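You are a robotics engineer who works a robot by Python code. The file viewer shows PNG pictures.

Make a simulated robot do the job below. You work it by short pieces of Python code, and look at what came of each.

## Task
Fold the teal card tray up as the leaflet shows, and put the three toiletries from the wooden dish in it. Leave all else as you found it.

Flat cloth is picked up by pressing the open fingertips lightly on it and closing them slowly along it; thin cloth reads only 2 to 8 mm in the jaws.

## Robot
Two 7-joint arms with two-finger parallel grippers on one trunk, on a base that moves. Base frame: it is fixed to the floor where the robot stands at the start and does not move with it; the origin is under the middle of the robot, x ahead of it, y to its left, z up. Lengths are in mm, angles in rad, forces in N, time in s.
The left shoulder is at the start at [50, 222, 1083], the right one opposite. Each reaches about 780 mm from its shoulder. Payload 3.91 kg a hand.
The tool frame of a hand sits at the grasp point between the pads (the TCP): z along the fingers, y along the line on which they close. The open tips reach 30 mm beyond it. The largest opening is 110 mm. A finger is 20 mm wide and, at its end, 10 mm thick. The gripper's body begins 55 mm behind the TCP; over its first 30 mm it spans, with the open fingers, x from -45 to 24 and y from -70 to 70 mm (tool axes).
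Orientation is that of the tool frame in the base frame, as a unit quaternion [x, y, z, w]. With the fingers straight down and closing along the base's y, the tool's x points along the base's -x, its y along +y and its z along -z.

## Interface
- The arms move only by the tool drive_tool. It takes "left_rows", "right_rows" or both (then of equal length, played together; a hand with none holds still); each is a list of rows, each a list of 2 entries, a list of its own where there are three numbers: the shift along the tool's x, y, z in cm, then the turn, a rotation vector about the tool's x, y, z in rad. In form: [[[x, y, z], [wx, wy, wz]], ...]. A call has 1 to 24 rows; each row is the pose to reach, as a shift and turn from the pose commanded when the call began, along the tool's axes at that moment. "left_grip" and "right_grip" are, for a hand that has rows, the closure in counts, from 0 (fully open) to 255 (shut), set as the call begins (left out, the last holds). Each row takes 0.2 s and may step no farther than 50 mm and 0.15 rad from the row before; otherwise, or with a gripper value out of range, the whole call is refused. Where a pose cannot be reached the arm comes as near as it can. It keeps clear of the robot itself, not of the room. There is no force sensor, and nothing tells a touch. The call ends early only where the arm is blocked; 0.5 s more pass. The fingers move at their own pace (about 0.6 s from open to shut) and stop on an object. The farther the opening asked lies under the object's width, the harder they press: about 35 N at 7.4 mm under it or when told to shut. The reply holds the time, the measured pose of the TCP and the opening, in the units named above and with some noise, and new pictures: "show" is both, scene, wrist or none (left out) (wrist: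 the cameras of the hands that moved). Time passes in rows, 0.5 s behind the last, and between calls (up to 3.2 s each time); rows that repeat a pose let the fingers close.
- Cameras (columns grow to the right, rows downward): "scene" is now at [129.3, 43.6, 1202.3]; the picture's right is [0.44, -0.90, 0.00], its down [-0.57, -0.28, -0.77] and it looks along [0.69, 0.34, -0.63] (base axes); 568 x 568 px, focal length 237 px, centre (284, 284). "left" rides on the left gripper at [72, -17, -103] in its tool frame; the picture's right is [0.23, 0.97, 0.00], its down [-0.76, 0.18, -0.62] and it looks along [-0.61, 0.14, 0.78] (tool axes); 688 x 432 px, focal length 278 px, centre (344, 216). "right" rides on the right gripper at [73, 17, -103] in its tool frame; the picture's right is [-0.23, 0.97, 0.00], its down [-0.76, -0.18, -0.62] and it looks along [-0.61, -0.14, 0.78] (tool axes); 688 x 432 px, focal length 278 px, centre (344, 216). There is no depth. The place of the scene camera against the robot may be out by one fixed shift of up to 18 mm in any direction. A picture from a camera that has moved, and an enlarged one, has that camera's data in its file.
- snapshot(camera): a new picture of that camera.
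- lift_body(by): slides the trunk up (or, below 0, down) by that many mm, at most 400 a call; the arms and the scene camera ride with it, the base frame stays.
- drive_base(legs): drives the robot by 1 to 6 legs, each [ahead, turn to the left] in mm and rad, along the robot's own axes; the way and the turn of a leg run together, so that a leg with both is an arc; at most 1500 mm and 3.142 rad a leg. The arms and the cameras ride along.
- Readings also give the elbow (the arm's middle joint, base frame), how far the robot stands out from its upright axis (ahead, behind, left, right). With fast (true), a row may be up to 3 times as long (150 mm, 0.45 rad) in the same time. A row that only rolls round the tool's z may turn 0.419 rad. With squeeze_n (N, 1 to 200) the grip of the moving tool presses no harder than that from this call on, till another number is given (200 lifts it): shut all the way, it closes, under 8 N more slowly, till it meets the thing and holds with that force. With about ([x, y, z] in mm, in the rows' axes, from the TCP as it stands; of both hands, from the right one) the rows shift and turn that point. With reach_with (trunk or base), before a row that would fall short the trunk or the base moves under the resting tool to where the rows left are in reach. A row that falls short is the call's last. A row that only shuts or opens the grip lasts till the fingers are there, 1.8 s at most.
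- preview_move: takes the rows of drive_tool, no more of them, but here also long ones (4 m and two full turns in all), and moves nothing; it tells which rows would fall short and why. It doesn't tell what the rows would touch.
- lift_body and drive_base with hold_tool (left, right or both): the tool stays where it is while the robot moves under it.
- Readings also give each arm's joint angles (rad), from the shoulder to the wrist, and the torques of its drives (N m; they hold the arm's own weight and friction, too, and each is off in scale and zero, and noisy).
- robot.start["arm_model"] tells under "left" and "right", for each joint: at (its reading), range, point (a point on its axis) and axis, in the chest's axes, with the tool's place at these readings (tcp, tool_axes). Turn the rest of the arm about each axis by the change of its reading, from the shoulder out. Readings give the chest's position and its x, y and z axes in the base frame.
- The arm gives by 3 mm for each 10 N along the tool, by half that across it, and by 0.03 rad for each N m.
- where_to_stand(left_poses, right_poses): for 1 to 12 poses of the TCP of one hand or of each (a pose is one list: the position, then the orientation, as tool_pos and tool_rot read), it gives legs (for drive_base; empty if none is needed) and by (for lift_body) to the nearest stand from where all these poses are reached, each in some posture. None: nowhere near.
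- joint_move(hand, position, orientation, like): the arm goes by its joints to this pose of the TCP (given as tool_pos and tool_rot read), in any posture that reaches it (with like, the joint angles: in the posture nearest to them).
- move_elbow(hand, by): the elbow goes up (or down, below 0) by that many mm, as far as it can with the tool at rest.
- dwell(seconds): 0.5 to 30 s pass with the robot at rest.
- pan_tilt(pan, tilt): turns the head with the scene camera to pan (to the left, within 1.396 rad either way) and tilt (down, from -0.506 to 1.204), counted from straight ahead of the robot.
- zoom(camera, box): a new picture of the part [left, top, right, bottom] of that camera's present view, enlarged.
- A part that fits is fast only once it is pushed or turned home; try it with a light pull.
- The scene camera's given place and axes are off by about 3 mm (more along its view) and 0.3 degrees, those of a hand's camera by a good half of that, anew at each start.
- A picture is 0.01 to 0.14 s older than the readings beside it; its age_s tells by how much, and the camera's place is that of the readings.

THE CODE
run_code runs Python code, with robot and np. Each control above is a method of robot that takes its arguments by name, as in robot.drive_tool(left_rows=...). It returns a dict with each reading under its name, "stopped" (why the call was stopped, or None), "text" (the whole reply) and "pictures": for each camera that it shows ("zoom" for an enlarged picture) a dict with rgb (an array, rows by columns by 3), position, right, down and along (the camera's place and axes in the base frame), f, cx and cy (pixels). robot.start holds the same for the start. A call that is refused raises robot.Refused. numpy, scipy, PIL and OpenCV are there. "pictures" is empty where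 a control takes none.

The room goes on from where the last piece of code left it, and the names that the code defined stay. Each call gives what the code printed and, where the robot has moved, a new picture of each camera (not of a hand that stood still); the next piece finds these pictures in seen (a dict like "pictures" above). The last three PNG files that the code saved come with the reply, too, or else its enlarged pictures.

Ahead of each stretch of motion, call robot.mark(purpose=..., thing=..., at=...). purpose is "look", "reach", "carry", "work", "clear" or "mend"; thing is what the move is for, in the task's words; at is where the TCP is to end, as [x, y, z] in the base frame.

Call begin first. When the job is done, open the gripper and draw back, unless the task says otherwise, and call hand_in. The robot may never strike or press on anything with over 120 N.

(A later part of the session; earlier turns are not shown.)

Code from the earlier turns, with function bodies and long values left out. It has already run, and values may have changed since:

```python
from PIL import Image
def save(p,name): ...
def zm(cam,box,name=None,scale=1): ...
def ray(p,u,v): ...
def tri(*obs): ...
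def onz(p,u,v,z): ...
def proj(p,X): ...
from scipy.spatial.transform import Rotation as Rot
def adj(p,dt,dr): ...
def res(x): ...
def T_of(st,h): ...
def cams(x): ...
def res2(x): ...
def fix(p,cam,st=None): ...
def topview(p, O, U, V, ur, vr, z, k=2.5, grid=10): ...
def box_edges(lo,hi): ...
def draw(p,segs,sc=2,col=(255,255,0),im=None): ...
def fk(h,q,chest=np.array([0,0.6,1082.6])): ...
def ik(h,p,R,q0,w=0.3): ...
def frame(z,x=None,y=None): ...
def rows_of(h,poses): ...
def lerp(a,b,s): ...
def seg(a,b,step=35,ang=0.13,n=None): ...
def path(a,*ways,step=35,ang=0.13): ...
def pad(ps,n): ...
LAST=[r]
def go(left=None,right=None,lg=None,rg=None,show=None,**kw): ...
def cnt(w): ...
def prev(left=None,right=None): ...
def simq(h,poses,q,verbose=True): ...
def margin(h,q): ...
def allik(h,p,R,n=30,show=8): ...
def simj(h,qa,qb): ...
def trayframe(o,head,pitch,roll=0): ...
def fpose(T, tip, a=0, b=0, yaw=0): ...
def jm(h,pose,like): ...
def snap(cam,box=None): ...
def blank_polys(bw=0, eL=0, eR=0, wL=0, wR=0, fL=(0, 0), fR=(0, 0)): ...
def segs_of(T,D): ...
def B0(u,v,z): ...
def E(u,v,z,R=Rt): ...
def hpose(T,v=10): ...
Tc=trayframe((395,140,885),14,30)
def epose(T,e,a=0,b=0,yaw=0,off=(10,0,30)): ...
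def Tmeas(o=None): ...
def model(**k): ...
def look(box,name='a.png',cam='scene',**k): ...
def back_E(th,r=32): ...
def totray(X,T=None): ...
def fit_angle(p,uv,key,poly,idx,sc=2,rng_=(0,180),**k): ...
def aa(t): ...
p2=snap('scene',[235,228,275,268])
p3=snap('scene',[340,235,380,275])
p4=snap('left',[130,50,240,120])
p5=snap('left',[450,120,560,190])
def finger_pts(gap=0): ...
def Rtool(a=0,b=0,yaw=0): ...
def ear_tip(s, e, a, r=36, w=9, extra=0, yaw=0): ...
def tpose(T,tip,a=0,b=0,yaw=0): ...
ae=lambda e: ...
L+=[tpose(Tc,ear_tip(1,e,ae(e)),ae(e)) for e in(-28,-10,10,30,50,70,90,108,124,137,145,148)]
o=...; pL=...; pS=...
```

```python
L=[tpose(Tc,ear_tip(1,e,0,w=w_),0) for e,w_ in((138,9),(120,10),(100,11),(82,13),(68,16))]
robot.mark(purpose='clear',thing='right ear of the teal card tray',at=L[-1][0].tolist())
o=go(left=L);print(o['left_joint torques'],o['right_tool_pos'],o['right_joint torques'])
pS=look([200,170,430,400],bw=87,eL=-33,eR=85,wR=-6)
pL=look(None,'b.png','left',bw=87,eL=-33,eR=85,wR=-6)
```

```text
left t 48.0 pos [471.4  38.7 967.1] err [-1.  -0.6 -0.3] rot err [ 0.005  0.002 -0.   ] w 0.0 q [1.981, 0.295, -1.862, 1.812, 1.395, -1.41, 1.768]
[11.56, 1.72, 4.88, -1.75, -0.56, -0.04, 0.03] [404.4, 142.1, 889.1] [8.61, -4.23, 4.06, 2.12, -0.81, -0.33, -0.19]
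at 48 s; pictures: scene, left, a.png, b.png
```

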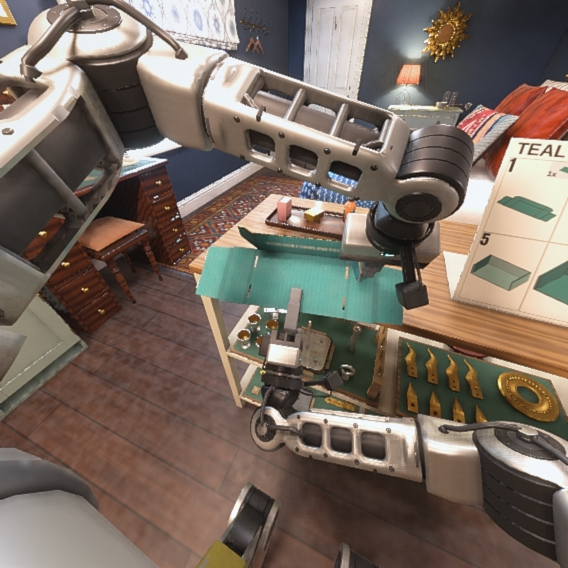

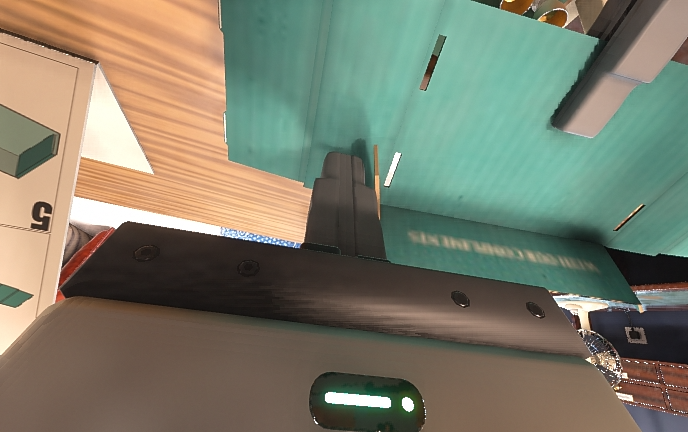

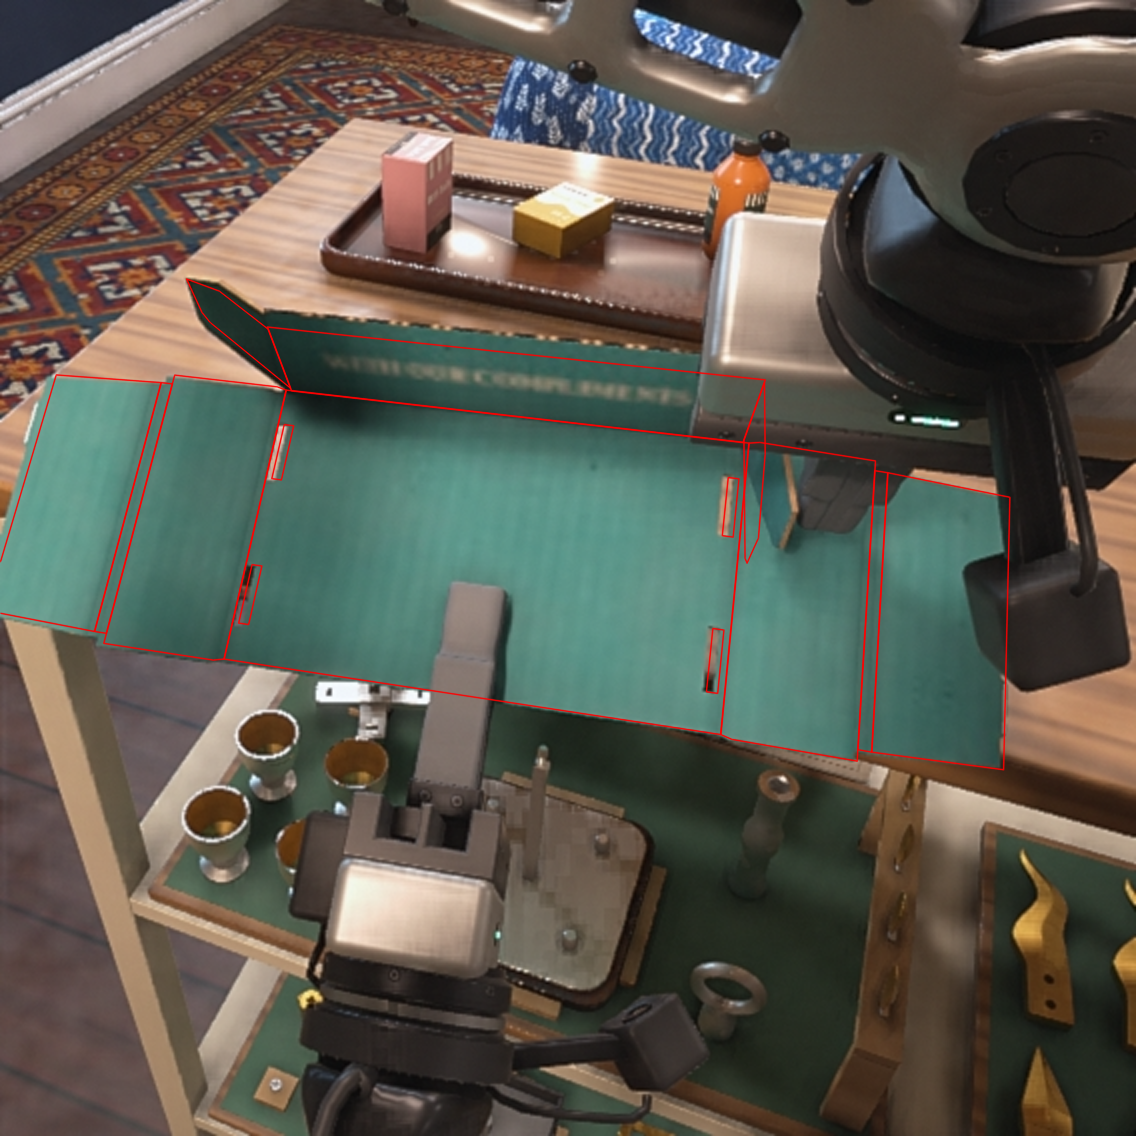

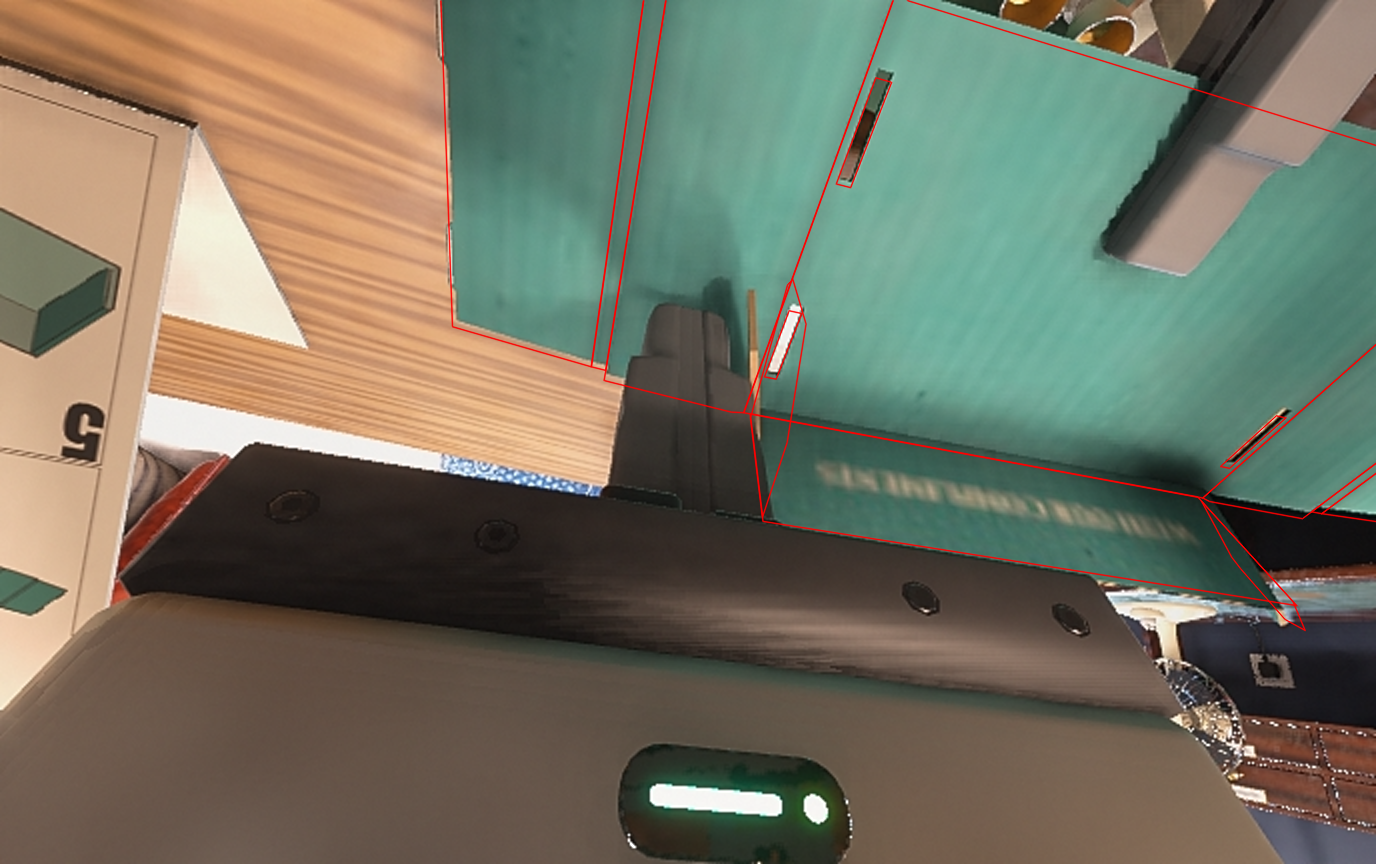

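```python
print('bw',fit_angle(pS,(265,312),'bw','back',3),fit_angle(pL,(1274,604),'bw','back',3))
print('earL',fit_angle(pS,(187,279),'eL','earL',3,rng_=(-90,90),bw=78))
print('earR',fit_angle(pS,(794,516),'eR','earR',3,rng_=(0,150),bw=78),fit_angle(pL,(755,290),'eR','earR',2,rng_=(0,150),bw=78))
pS=look([225,205,405,385],bw=78,eL=-28,eR=70,wR=-6)
p2=snap('scene',[230,222,275,267]);p3=snap('scene',[340,245,385,290])
Image.fromarray(np.hstack([p2['rgb'],p3['rgb']])).save('b.png')
p4=snap('left',[310,135,450,225]);p5=snap('left',[550,220,688,320])
Image.fromarray(np.vstack([p4['rgb'],p5['rgb']])).save('c.png')
```

```text
bw (np.float64(79.5), np.float64(6.5)) (np.float64(79.5), np.float64(11.4))
earL (np.float64(-30.5), np.float64(2.0))
earR (np.float64(74.0), np.float64(1.7)) (np.float64(73.5), np.float64(6.9))
at 48 s; pictures: a.png, b.png, c.png
```

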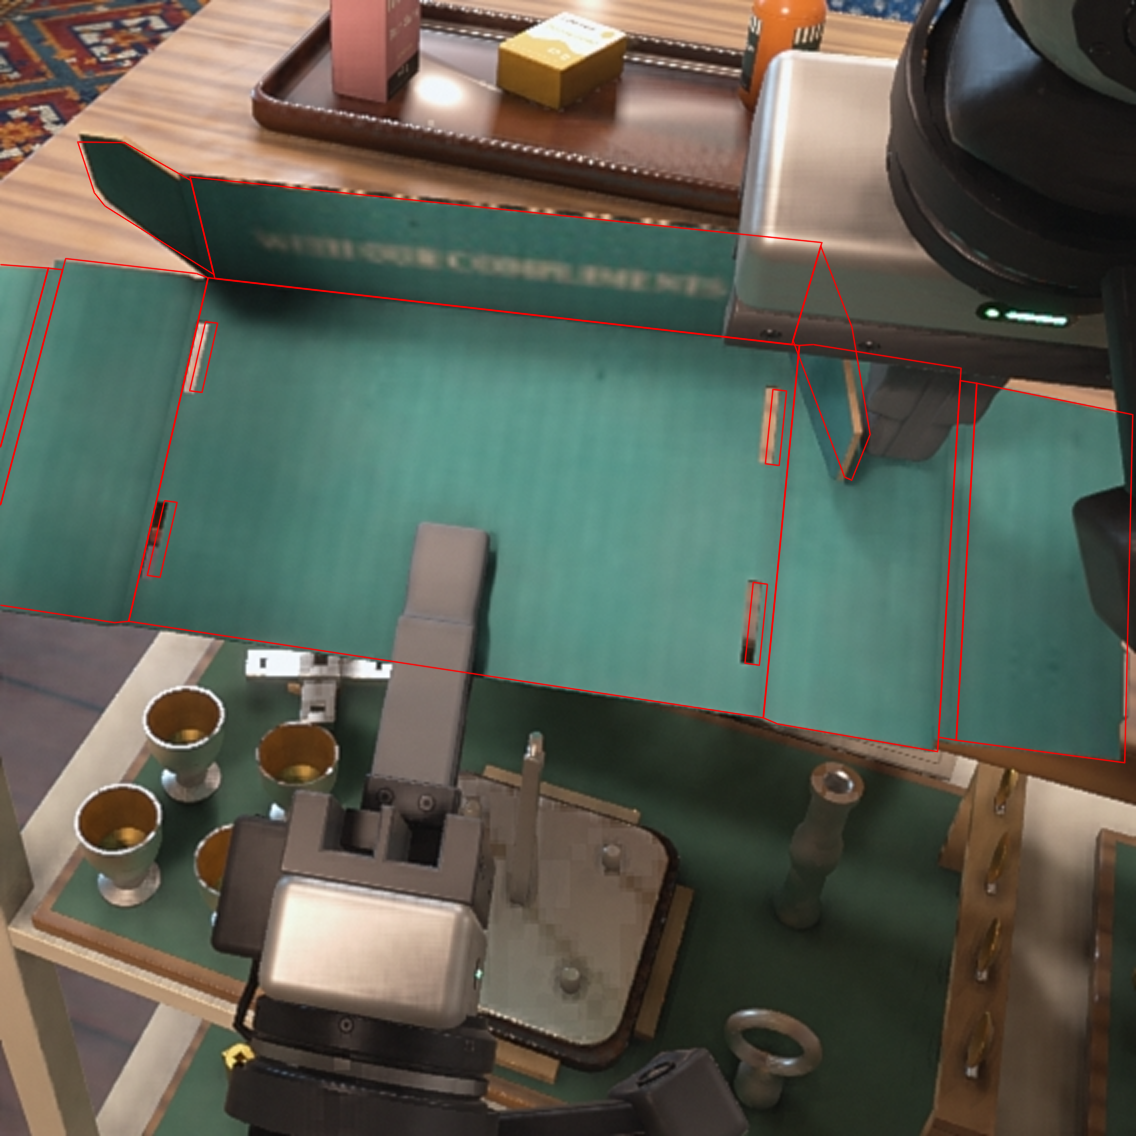

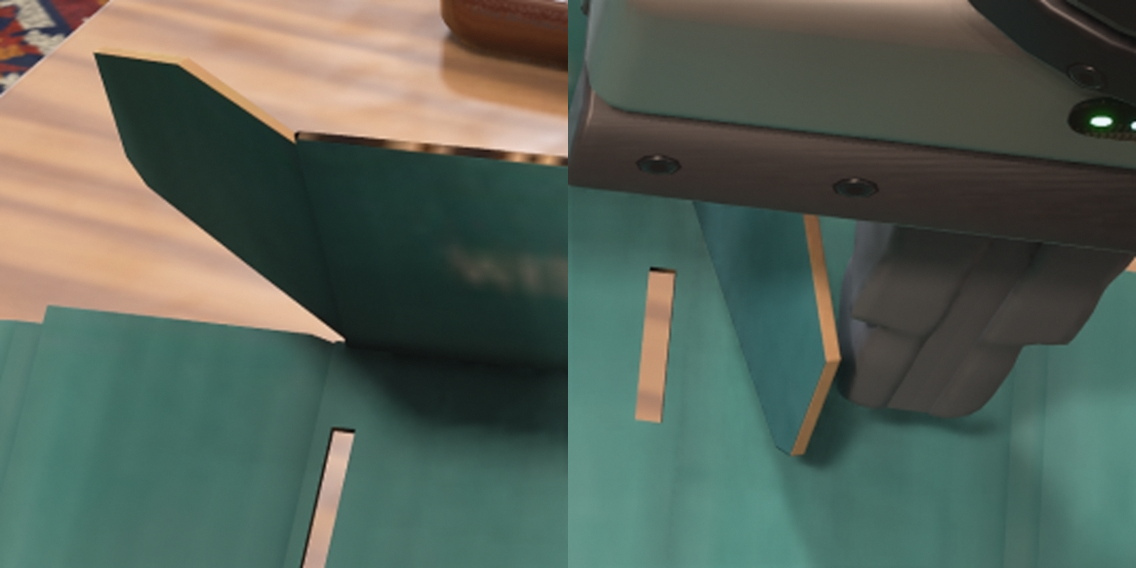

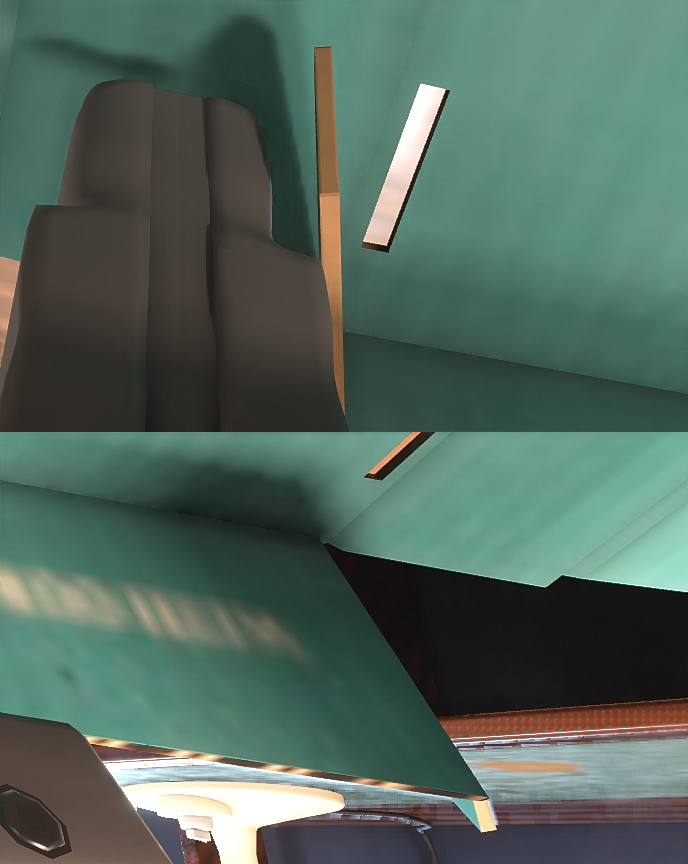

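```python
sh=np.array([-1.2,0,0])
L=[tpose(Tc,ear_tip(1,e,0,w=w_)+sh,0) for e,w_ in((88,15),(112,13),(135,11),(153,9.5),(164,8.5),(168,8))]
robot.mark(purpose='work',thing='right ear of the teal card tray',at=L[-1][0].tolist())
o=go(left=L);print(o['left_joint torques'],o['right_tool_pos'],o['right_joint torques'])
p1=snap('left',[230,100,500,290]);Image.fromarray(draw(p1,segs_of(Tmeas(),model(bw=85,eR=165,eL=-31,wR=-6)),col=(255,0,0))).save('c.png')
L=[tpose(Tc,ear_tip(1,e,0,w=8)+sh,0) for e in(156,138,118,99,84,74)]
robot.mark(purpose='clear',thing='right ear of the teal card tray',at=L[-1][0].tolist())
o=go(left=L)
pS=look([225,205,405,385],bw=85,eL=-31,eR=85,wR=-6)
pL=look(None,'b.png','left',bw=85,eL=-31,eR=85,wR=-6)
```

```text
left t 49.6 pos [467.1 102.7 962.9] err [ 0.1  0.4 -1.1] rot err [ 0.003  0.    -0.001] w 0.0 q [2.011, 0.506, -1.906, 1.967, 1.356, -1.381, 1.716]
[10.05, 0.02, 4.54, -2.07, -0.51, -0.11, 0.04] [404.6, 142.0, 889.0] [9.19, -4.31, 4.12, 2.7, -0.79, -0.35, -0.05]
left t 51.3 pos [472.2  44.8 959. ] err [-0.4  0.7  0. ] rot err [ 0.005  0.001 -0.   ] w 0.0 q [1.969, 0.311, -1.876, 1.829, 1.374, -1.398, 1.777]
at 51 s; pictures: scene, left, c.png, a.png, b.png
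```

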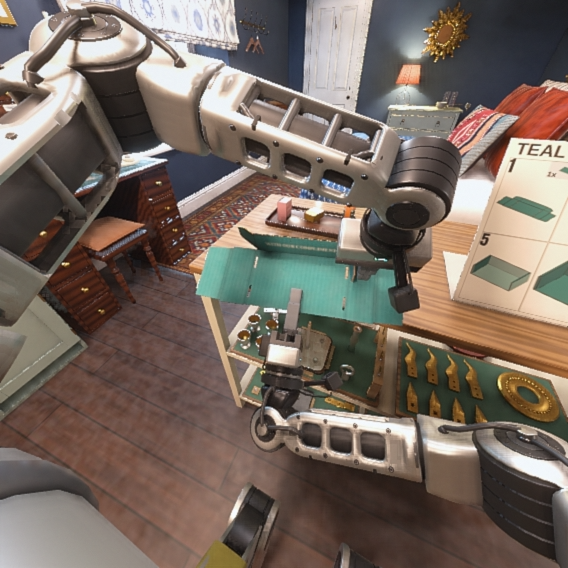

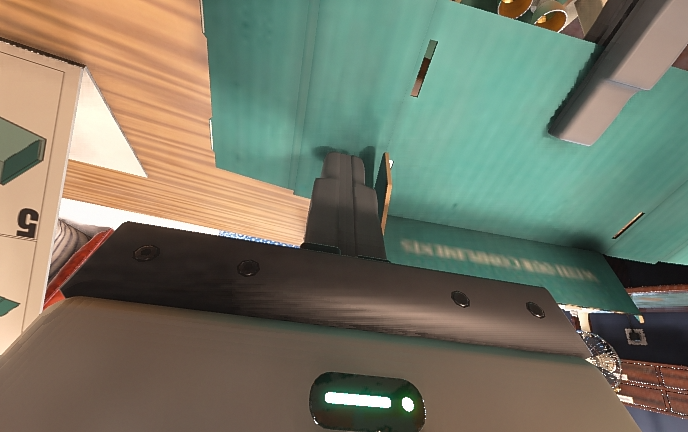

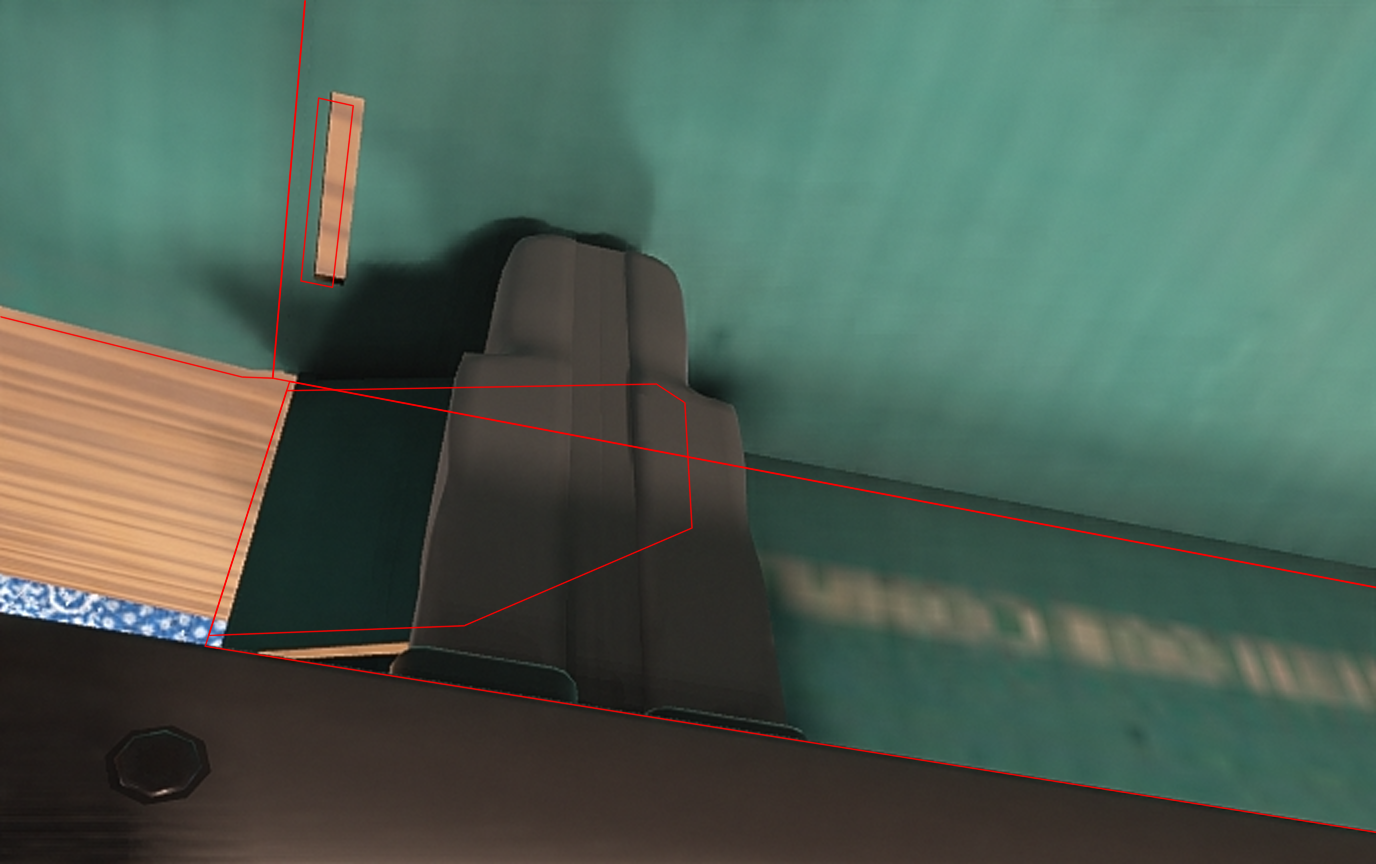

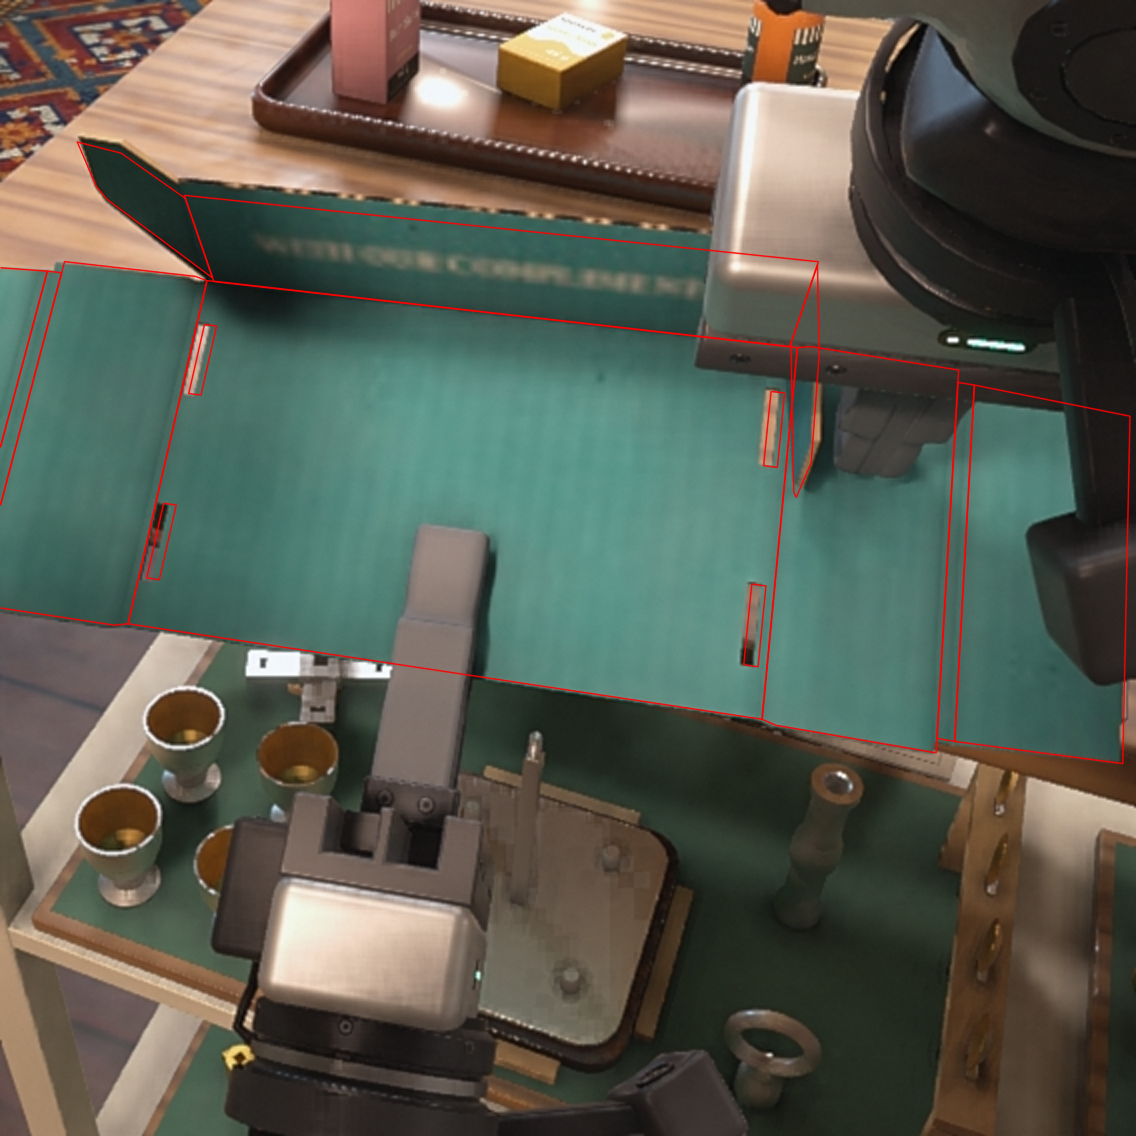

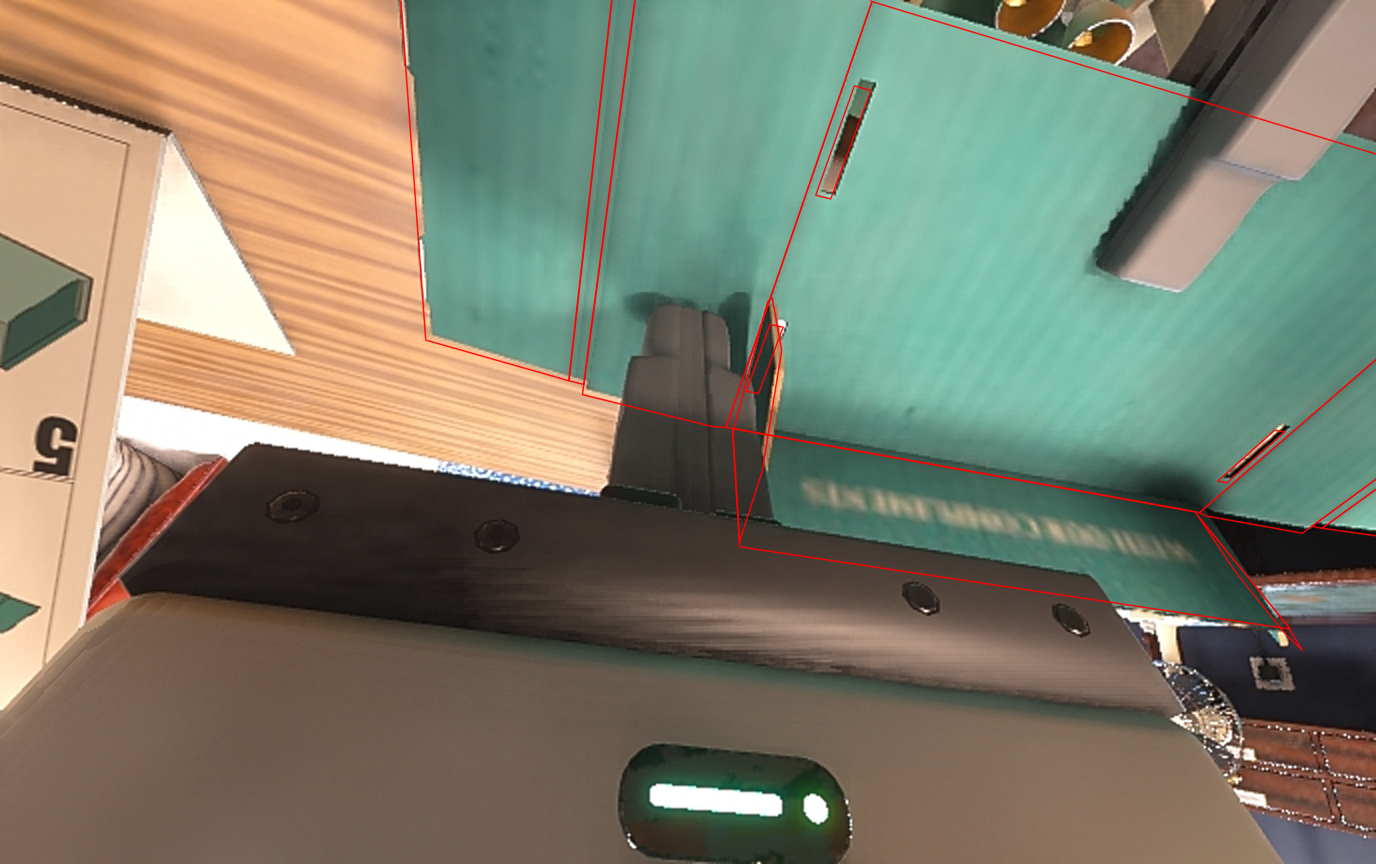

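```python
GOFF=np.array([-1.1,-0.3,0])
def Tmeas(o=None):
    p,R=T_of(o or LAST[0],'right');Rt=R@frame([0,1,0],y=[0,0,-1]).T
    return (p-Rt@np.array([0,10,-0.7])+Rt@GOFF,Rt)
Te=Tmeas();print(Tc[1].T@(Te[0]-Tc[0]),Rot.from_matrix(Tc[1].T@Te[1]).as_rotvec())
Te=(Te[0],Tc[1])
L=[tpose(Te,t,a_) for t,a_ in(((117,112,10),4),((104,139,12),9),((66,147,13),12),((22,148,13),14),((-24,149,12),15),((-68,151,11),15))]
L+=[tpose(Te,ear_tip(-1,-31,15,extra=7),15)]
ae=lambda e: float(np.interp(e,[-33,90,140],[15,5,0]))
L+=[tpose(Te,ear_tip(-1,e,ae(e)),ae(e)) for e in(-26,-8,12,32,52,72,92,112,131,147,159,166,168)]
print([totray(p+30*R[:,2],Te).round(0) for p,R in L])
o=prev(left=L)
if 'every row' in o['text']:
    robot.mark(purpose='work',thing='left ear of the teal card tray',at=L[-1][0].tolist())
    o=go(left=L);print(o['left_joint torques'],o['right_tool_pos'],o['right_joint torques'])
    p1=snap('left',[180,100,450,290]);Image.fromarray(draw(p1,segs_of(Tmeas(),model(bw=82,eR=86,eL=167,wR=-6)),col=(255,0,0))).save('c.png')
    L=[tpose(Te,ear_tip(-1,e,0,w=9),0) for e in(156,138,118,99,84,74)]
    robot.mark(purpose='clear',thing='left ear of the teal card tray',at=L[-1][0].tolist())
    o=go(left=L)
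    pS=look([195,195,415,415],bw=82,eL=86,eR=86,wR=-6,wL=-6)
    pL=look(None,'b.png','left',bw=82,eL=86,eR=86,wR=-6,wL=-6)
```

```text
[-0.94836796 -0.07750262 -0.69170504] [-0.00075391  0.0009416   0.00346991]
[array([117., 112.,  10.]), array([104., 139.,  12.]), array([ 66., 147.,  13.]), array([ 22., 148.,  13.]), array([-24., 149.,  12.]), array([-68., 151.,  11.]), array([-108.,  148.,    9.]), array([-114.,  140.,    9.]), array([-122.,  129.,    9.]), array([-125.,  116.,    9.]), array([-125.,  105.,    9.]), array([-122.,   93.,    9.]), array([-113.,   83.,    9.]), array([-101.,   76.,    9.]), array([-90.,  73.,   9.]), array([-77.,  74.,   9.]), array([-66.,  79.,   9.]), array([-59.,  86.,   9.]), array([-56.,  91.,   9.]), array([-55.,  92.,   9.])]
every row is in reach
left t 55.6 pos [439.5 209.1 964.2] err [-0.7 -0.   0. ] rot err [0.002 0.    0.003] w 0.0 q [1.977, 0.923, -1.871, 2.192, 1.258, -1.419, 1.536]
[9.03, -1.9, 5.09, -1.45, -0.46, 0.05, -0.04] [404.4, 142.0, 888.9] [9.65, -3.93, 4.25, 2.62, -0.71, -0.17, -0.13]
left t 57.3 pos [417.2 263.2 959.6] err [-0.6  0.1  0.4] rot err [ 0.    -0.     0.003] w 0.0 q [1.986, 1.161, -1.881, 2.29, 1.225, -1.414, 1.4]
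at 57 s; pictures: scene, left, c.png, a.png, b.png
```

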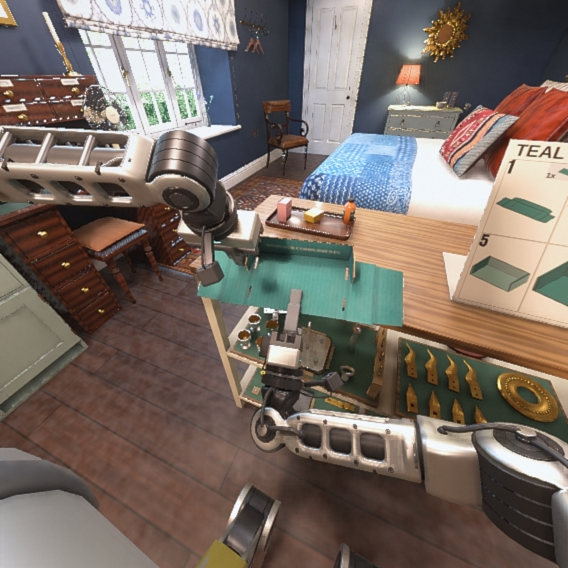

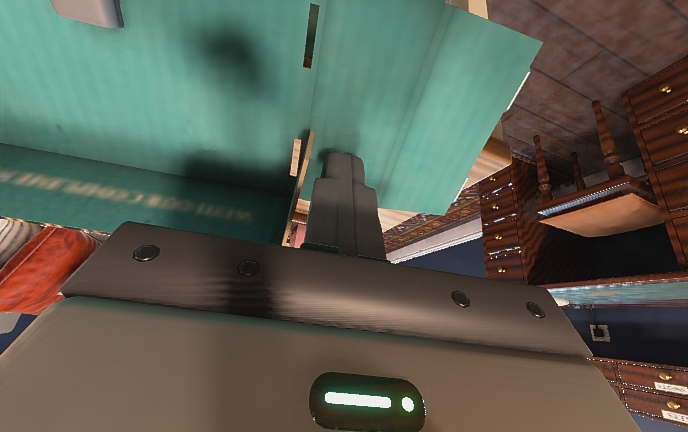

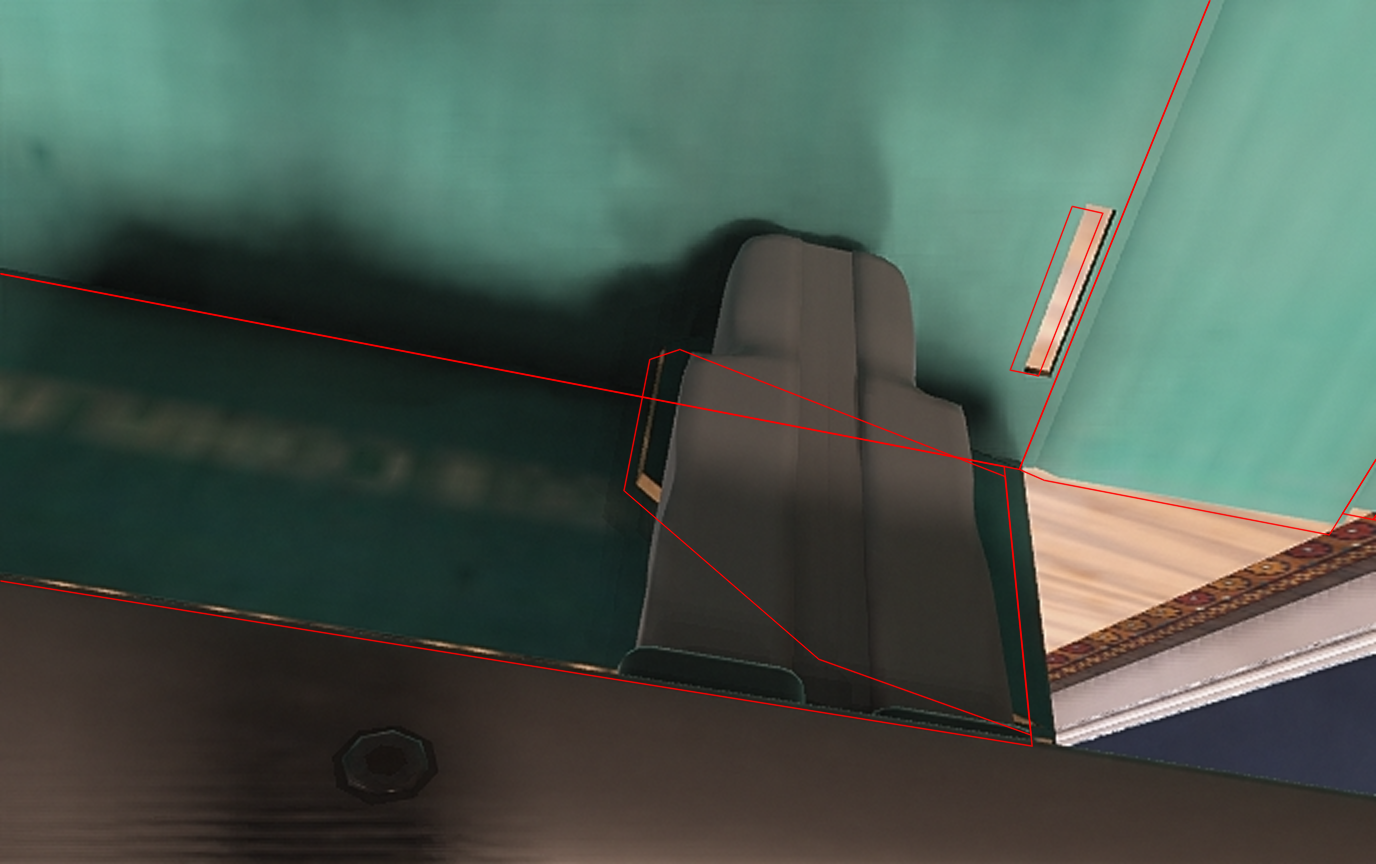

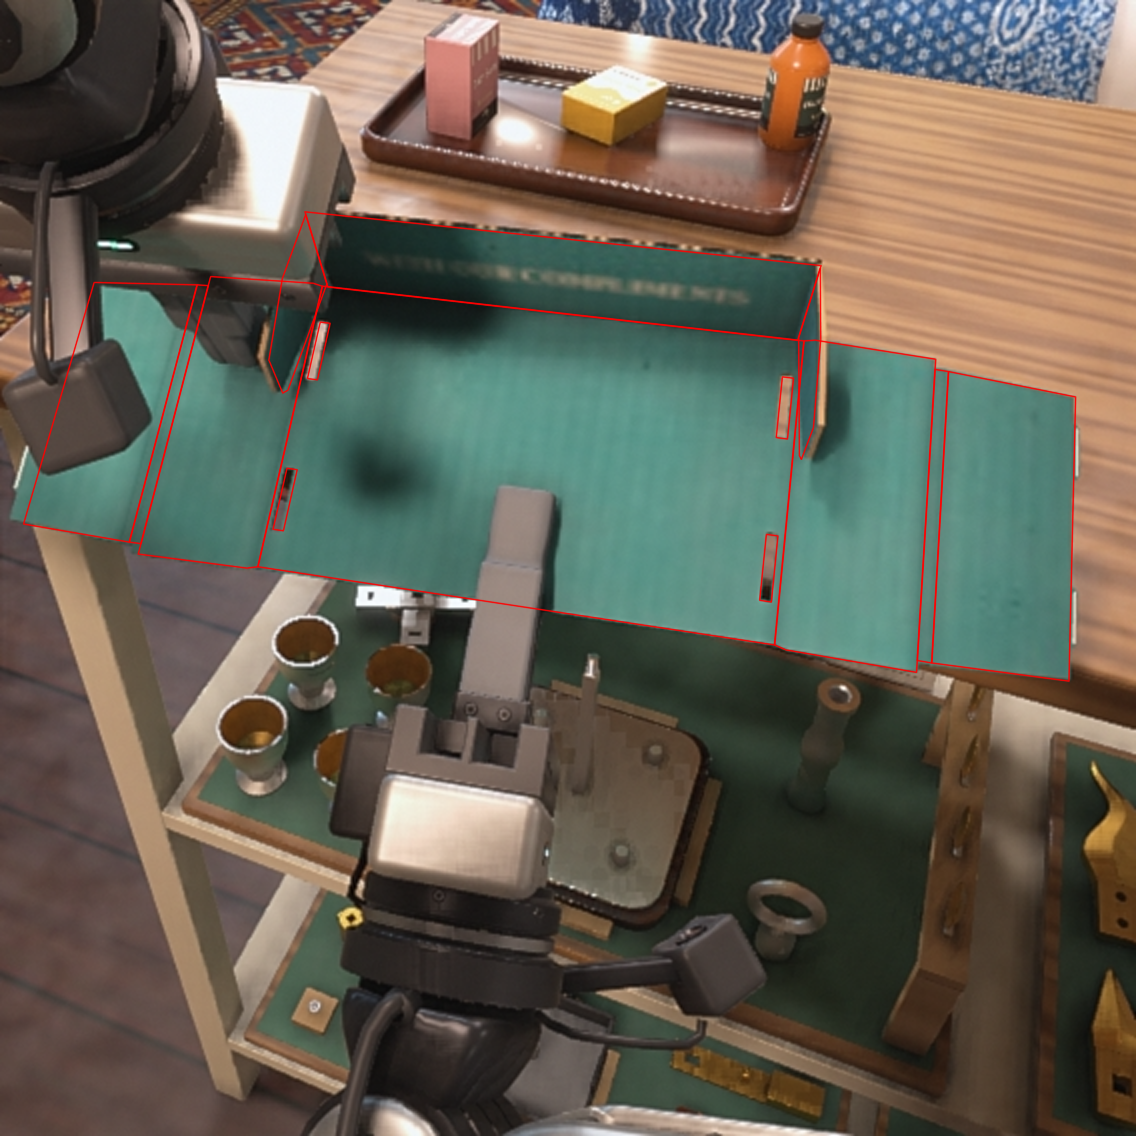

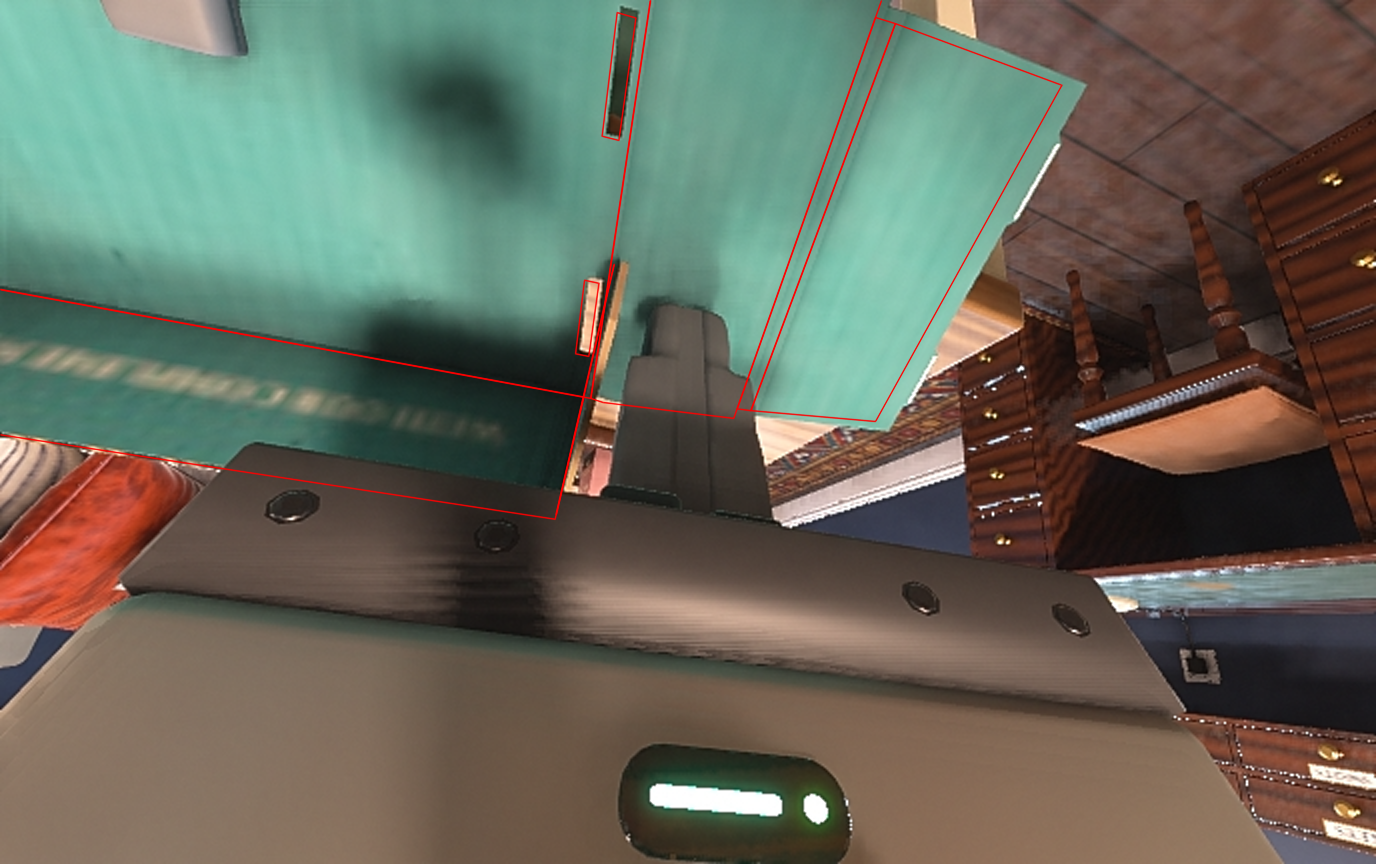

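```python
def finger_surf(gap,side=None):
    zs=np.arange(-45,30.1,1.0);th=np.interp(zs,[-45,-20,8,12,27,30],[15,14,13,10,9.8,8.5]);Pn=[]
    for sy in((-1,1) if side is None else (side,)):
        for z,t in zip(zs,th):
            for sx in(-1,1):
                Pn+= [(sx*9.7,sy*(gap/2+t),z),(sx*9.7,sy*gap/2,z)]
    return np.array(Pn,float)
def wall_pose(T,s,th,a=45,gap=0,rho=35,vt=97,extra=0):
    # inner finger just under/outside the side wall at angle th; vt: v of the tips' front edge
    t=np.radians(th);d=np.array([s*np.cos(t),0,np.sin(t)]);n=np.array([s*np.sin(t),0,-np.cos(t)]);H=np.array([s*89.9,0,-0.7])
    R=Rtool(a);F=finger_surf(gap,None if gap==0 else s)@R.T
    c=np.array([0,vt-(R@[10,0,30])[1],0]);F=F+c;F=F[F[:,1]<=112]
    k=np.argmin(F@n-1e-3*F[:,1]);near=F[F@n<(F@n).min()+0.6].mean(0)
    c=c+d*(H@d+rho-near@d)+n*(H@n+0.8+extra-(F@n).min())
    return (T[0]+T[1]@c,T[1]@R)
def tipof(ps,T=None): return totray(ps[0]+30*ps[1][:,2],T or Te).round(0)
L=[tpose(Te,t,a_) for t,a_ in(((-119,106,11),7),((-123,126,9),15),((-125,137,-2),23),((-125,136,-15),31),((-125,126,-25),38),((-125,113,-27),45))]
L+=[wall_pose(Te,-1,0,extra=3)]+[wall_pose(Te,-1,t) for t in(8,20,33,46,59,71,81,88,90)]
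print([tipof(p) for p in L])
o=prev(left=L)
```

```text
[array([-119.,  106.,   11.]), array([-123.,  126.,    9.]), array([-125.,  137.,   -2.]), array([-125.,  136.,  -15.]), array([-125.,  126.,  -25.]), array([-125.,  113.,  -27.]), array([-125.,  104.,  -26.]), array([-136.,  104.,  -18.]), array([-135.,  104.,  -10.]), array([-131.,  104.,   -3.]), array([-126.,  104.,    3.]), array([-120.,  104.,    8.]), array([-114.,  104.,   11.]), array([-108.,  104.,   13.]), array([-103.,  104.,   13.]), array([-102.,  104.,   13.])]
every row is in reach
at 57 s; pictures: scene
```

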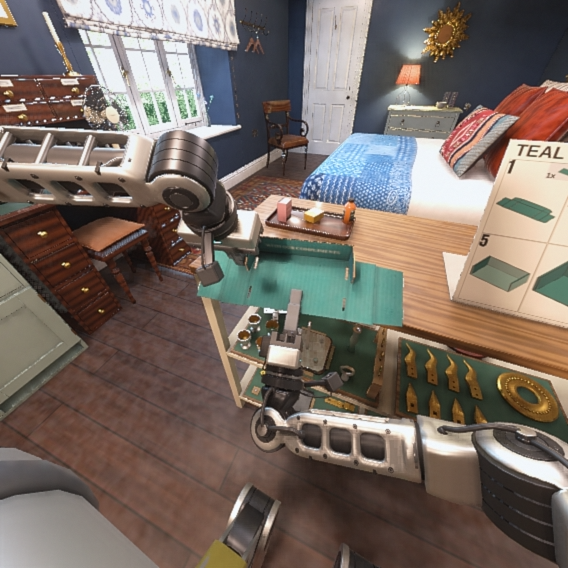

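```python
L=[tpose(Te,t,a_) for t,a_ in(((-119,106,11),7),((-125,126,9),15),((-130,136,-2),23),((-133,134,-15),31),((-134,123,-24),38),((-135,110,-26),45))]
L+=[wall_pose(Te,-1,t) for t in(0,9,21,34,47,60,72,82,88,90)]
robot.mark(purpose='work',thing='left side wall of the teal card tray',at=L[-1][0].tolist())
o=go(left=L);print(o['left_joint torques'],o['right_tool_pos'],o['right_joint torques'])
pS=look([195,195,415,415],bw=82,eL=90,eR=84,wR=-6,wL=90)
pL=look(None,'b.png','left',bw=82,eL=90,eR=84,wR=-6,wL=90)
```

```text
left t 60.9 pos [458.2 262.7 978.1] err [-0.6  0.5  1.2] rot err [-0.001  0.001 -0.002] w 0.0 q [1.927, 0.801, -1.855, 1.442, 2.016, -1.751, 0.869]
[10.52, -2.74, 5.1, -0.8, 0.66, 0.16, -0.03] [404.6, 141.2, 889.5] [8.93, -6.18, 4.6, 3.03, -0.89, 0.33, -0.16]
at 61 s; pictures: scene, left, a.png, b.png
```

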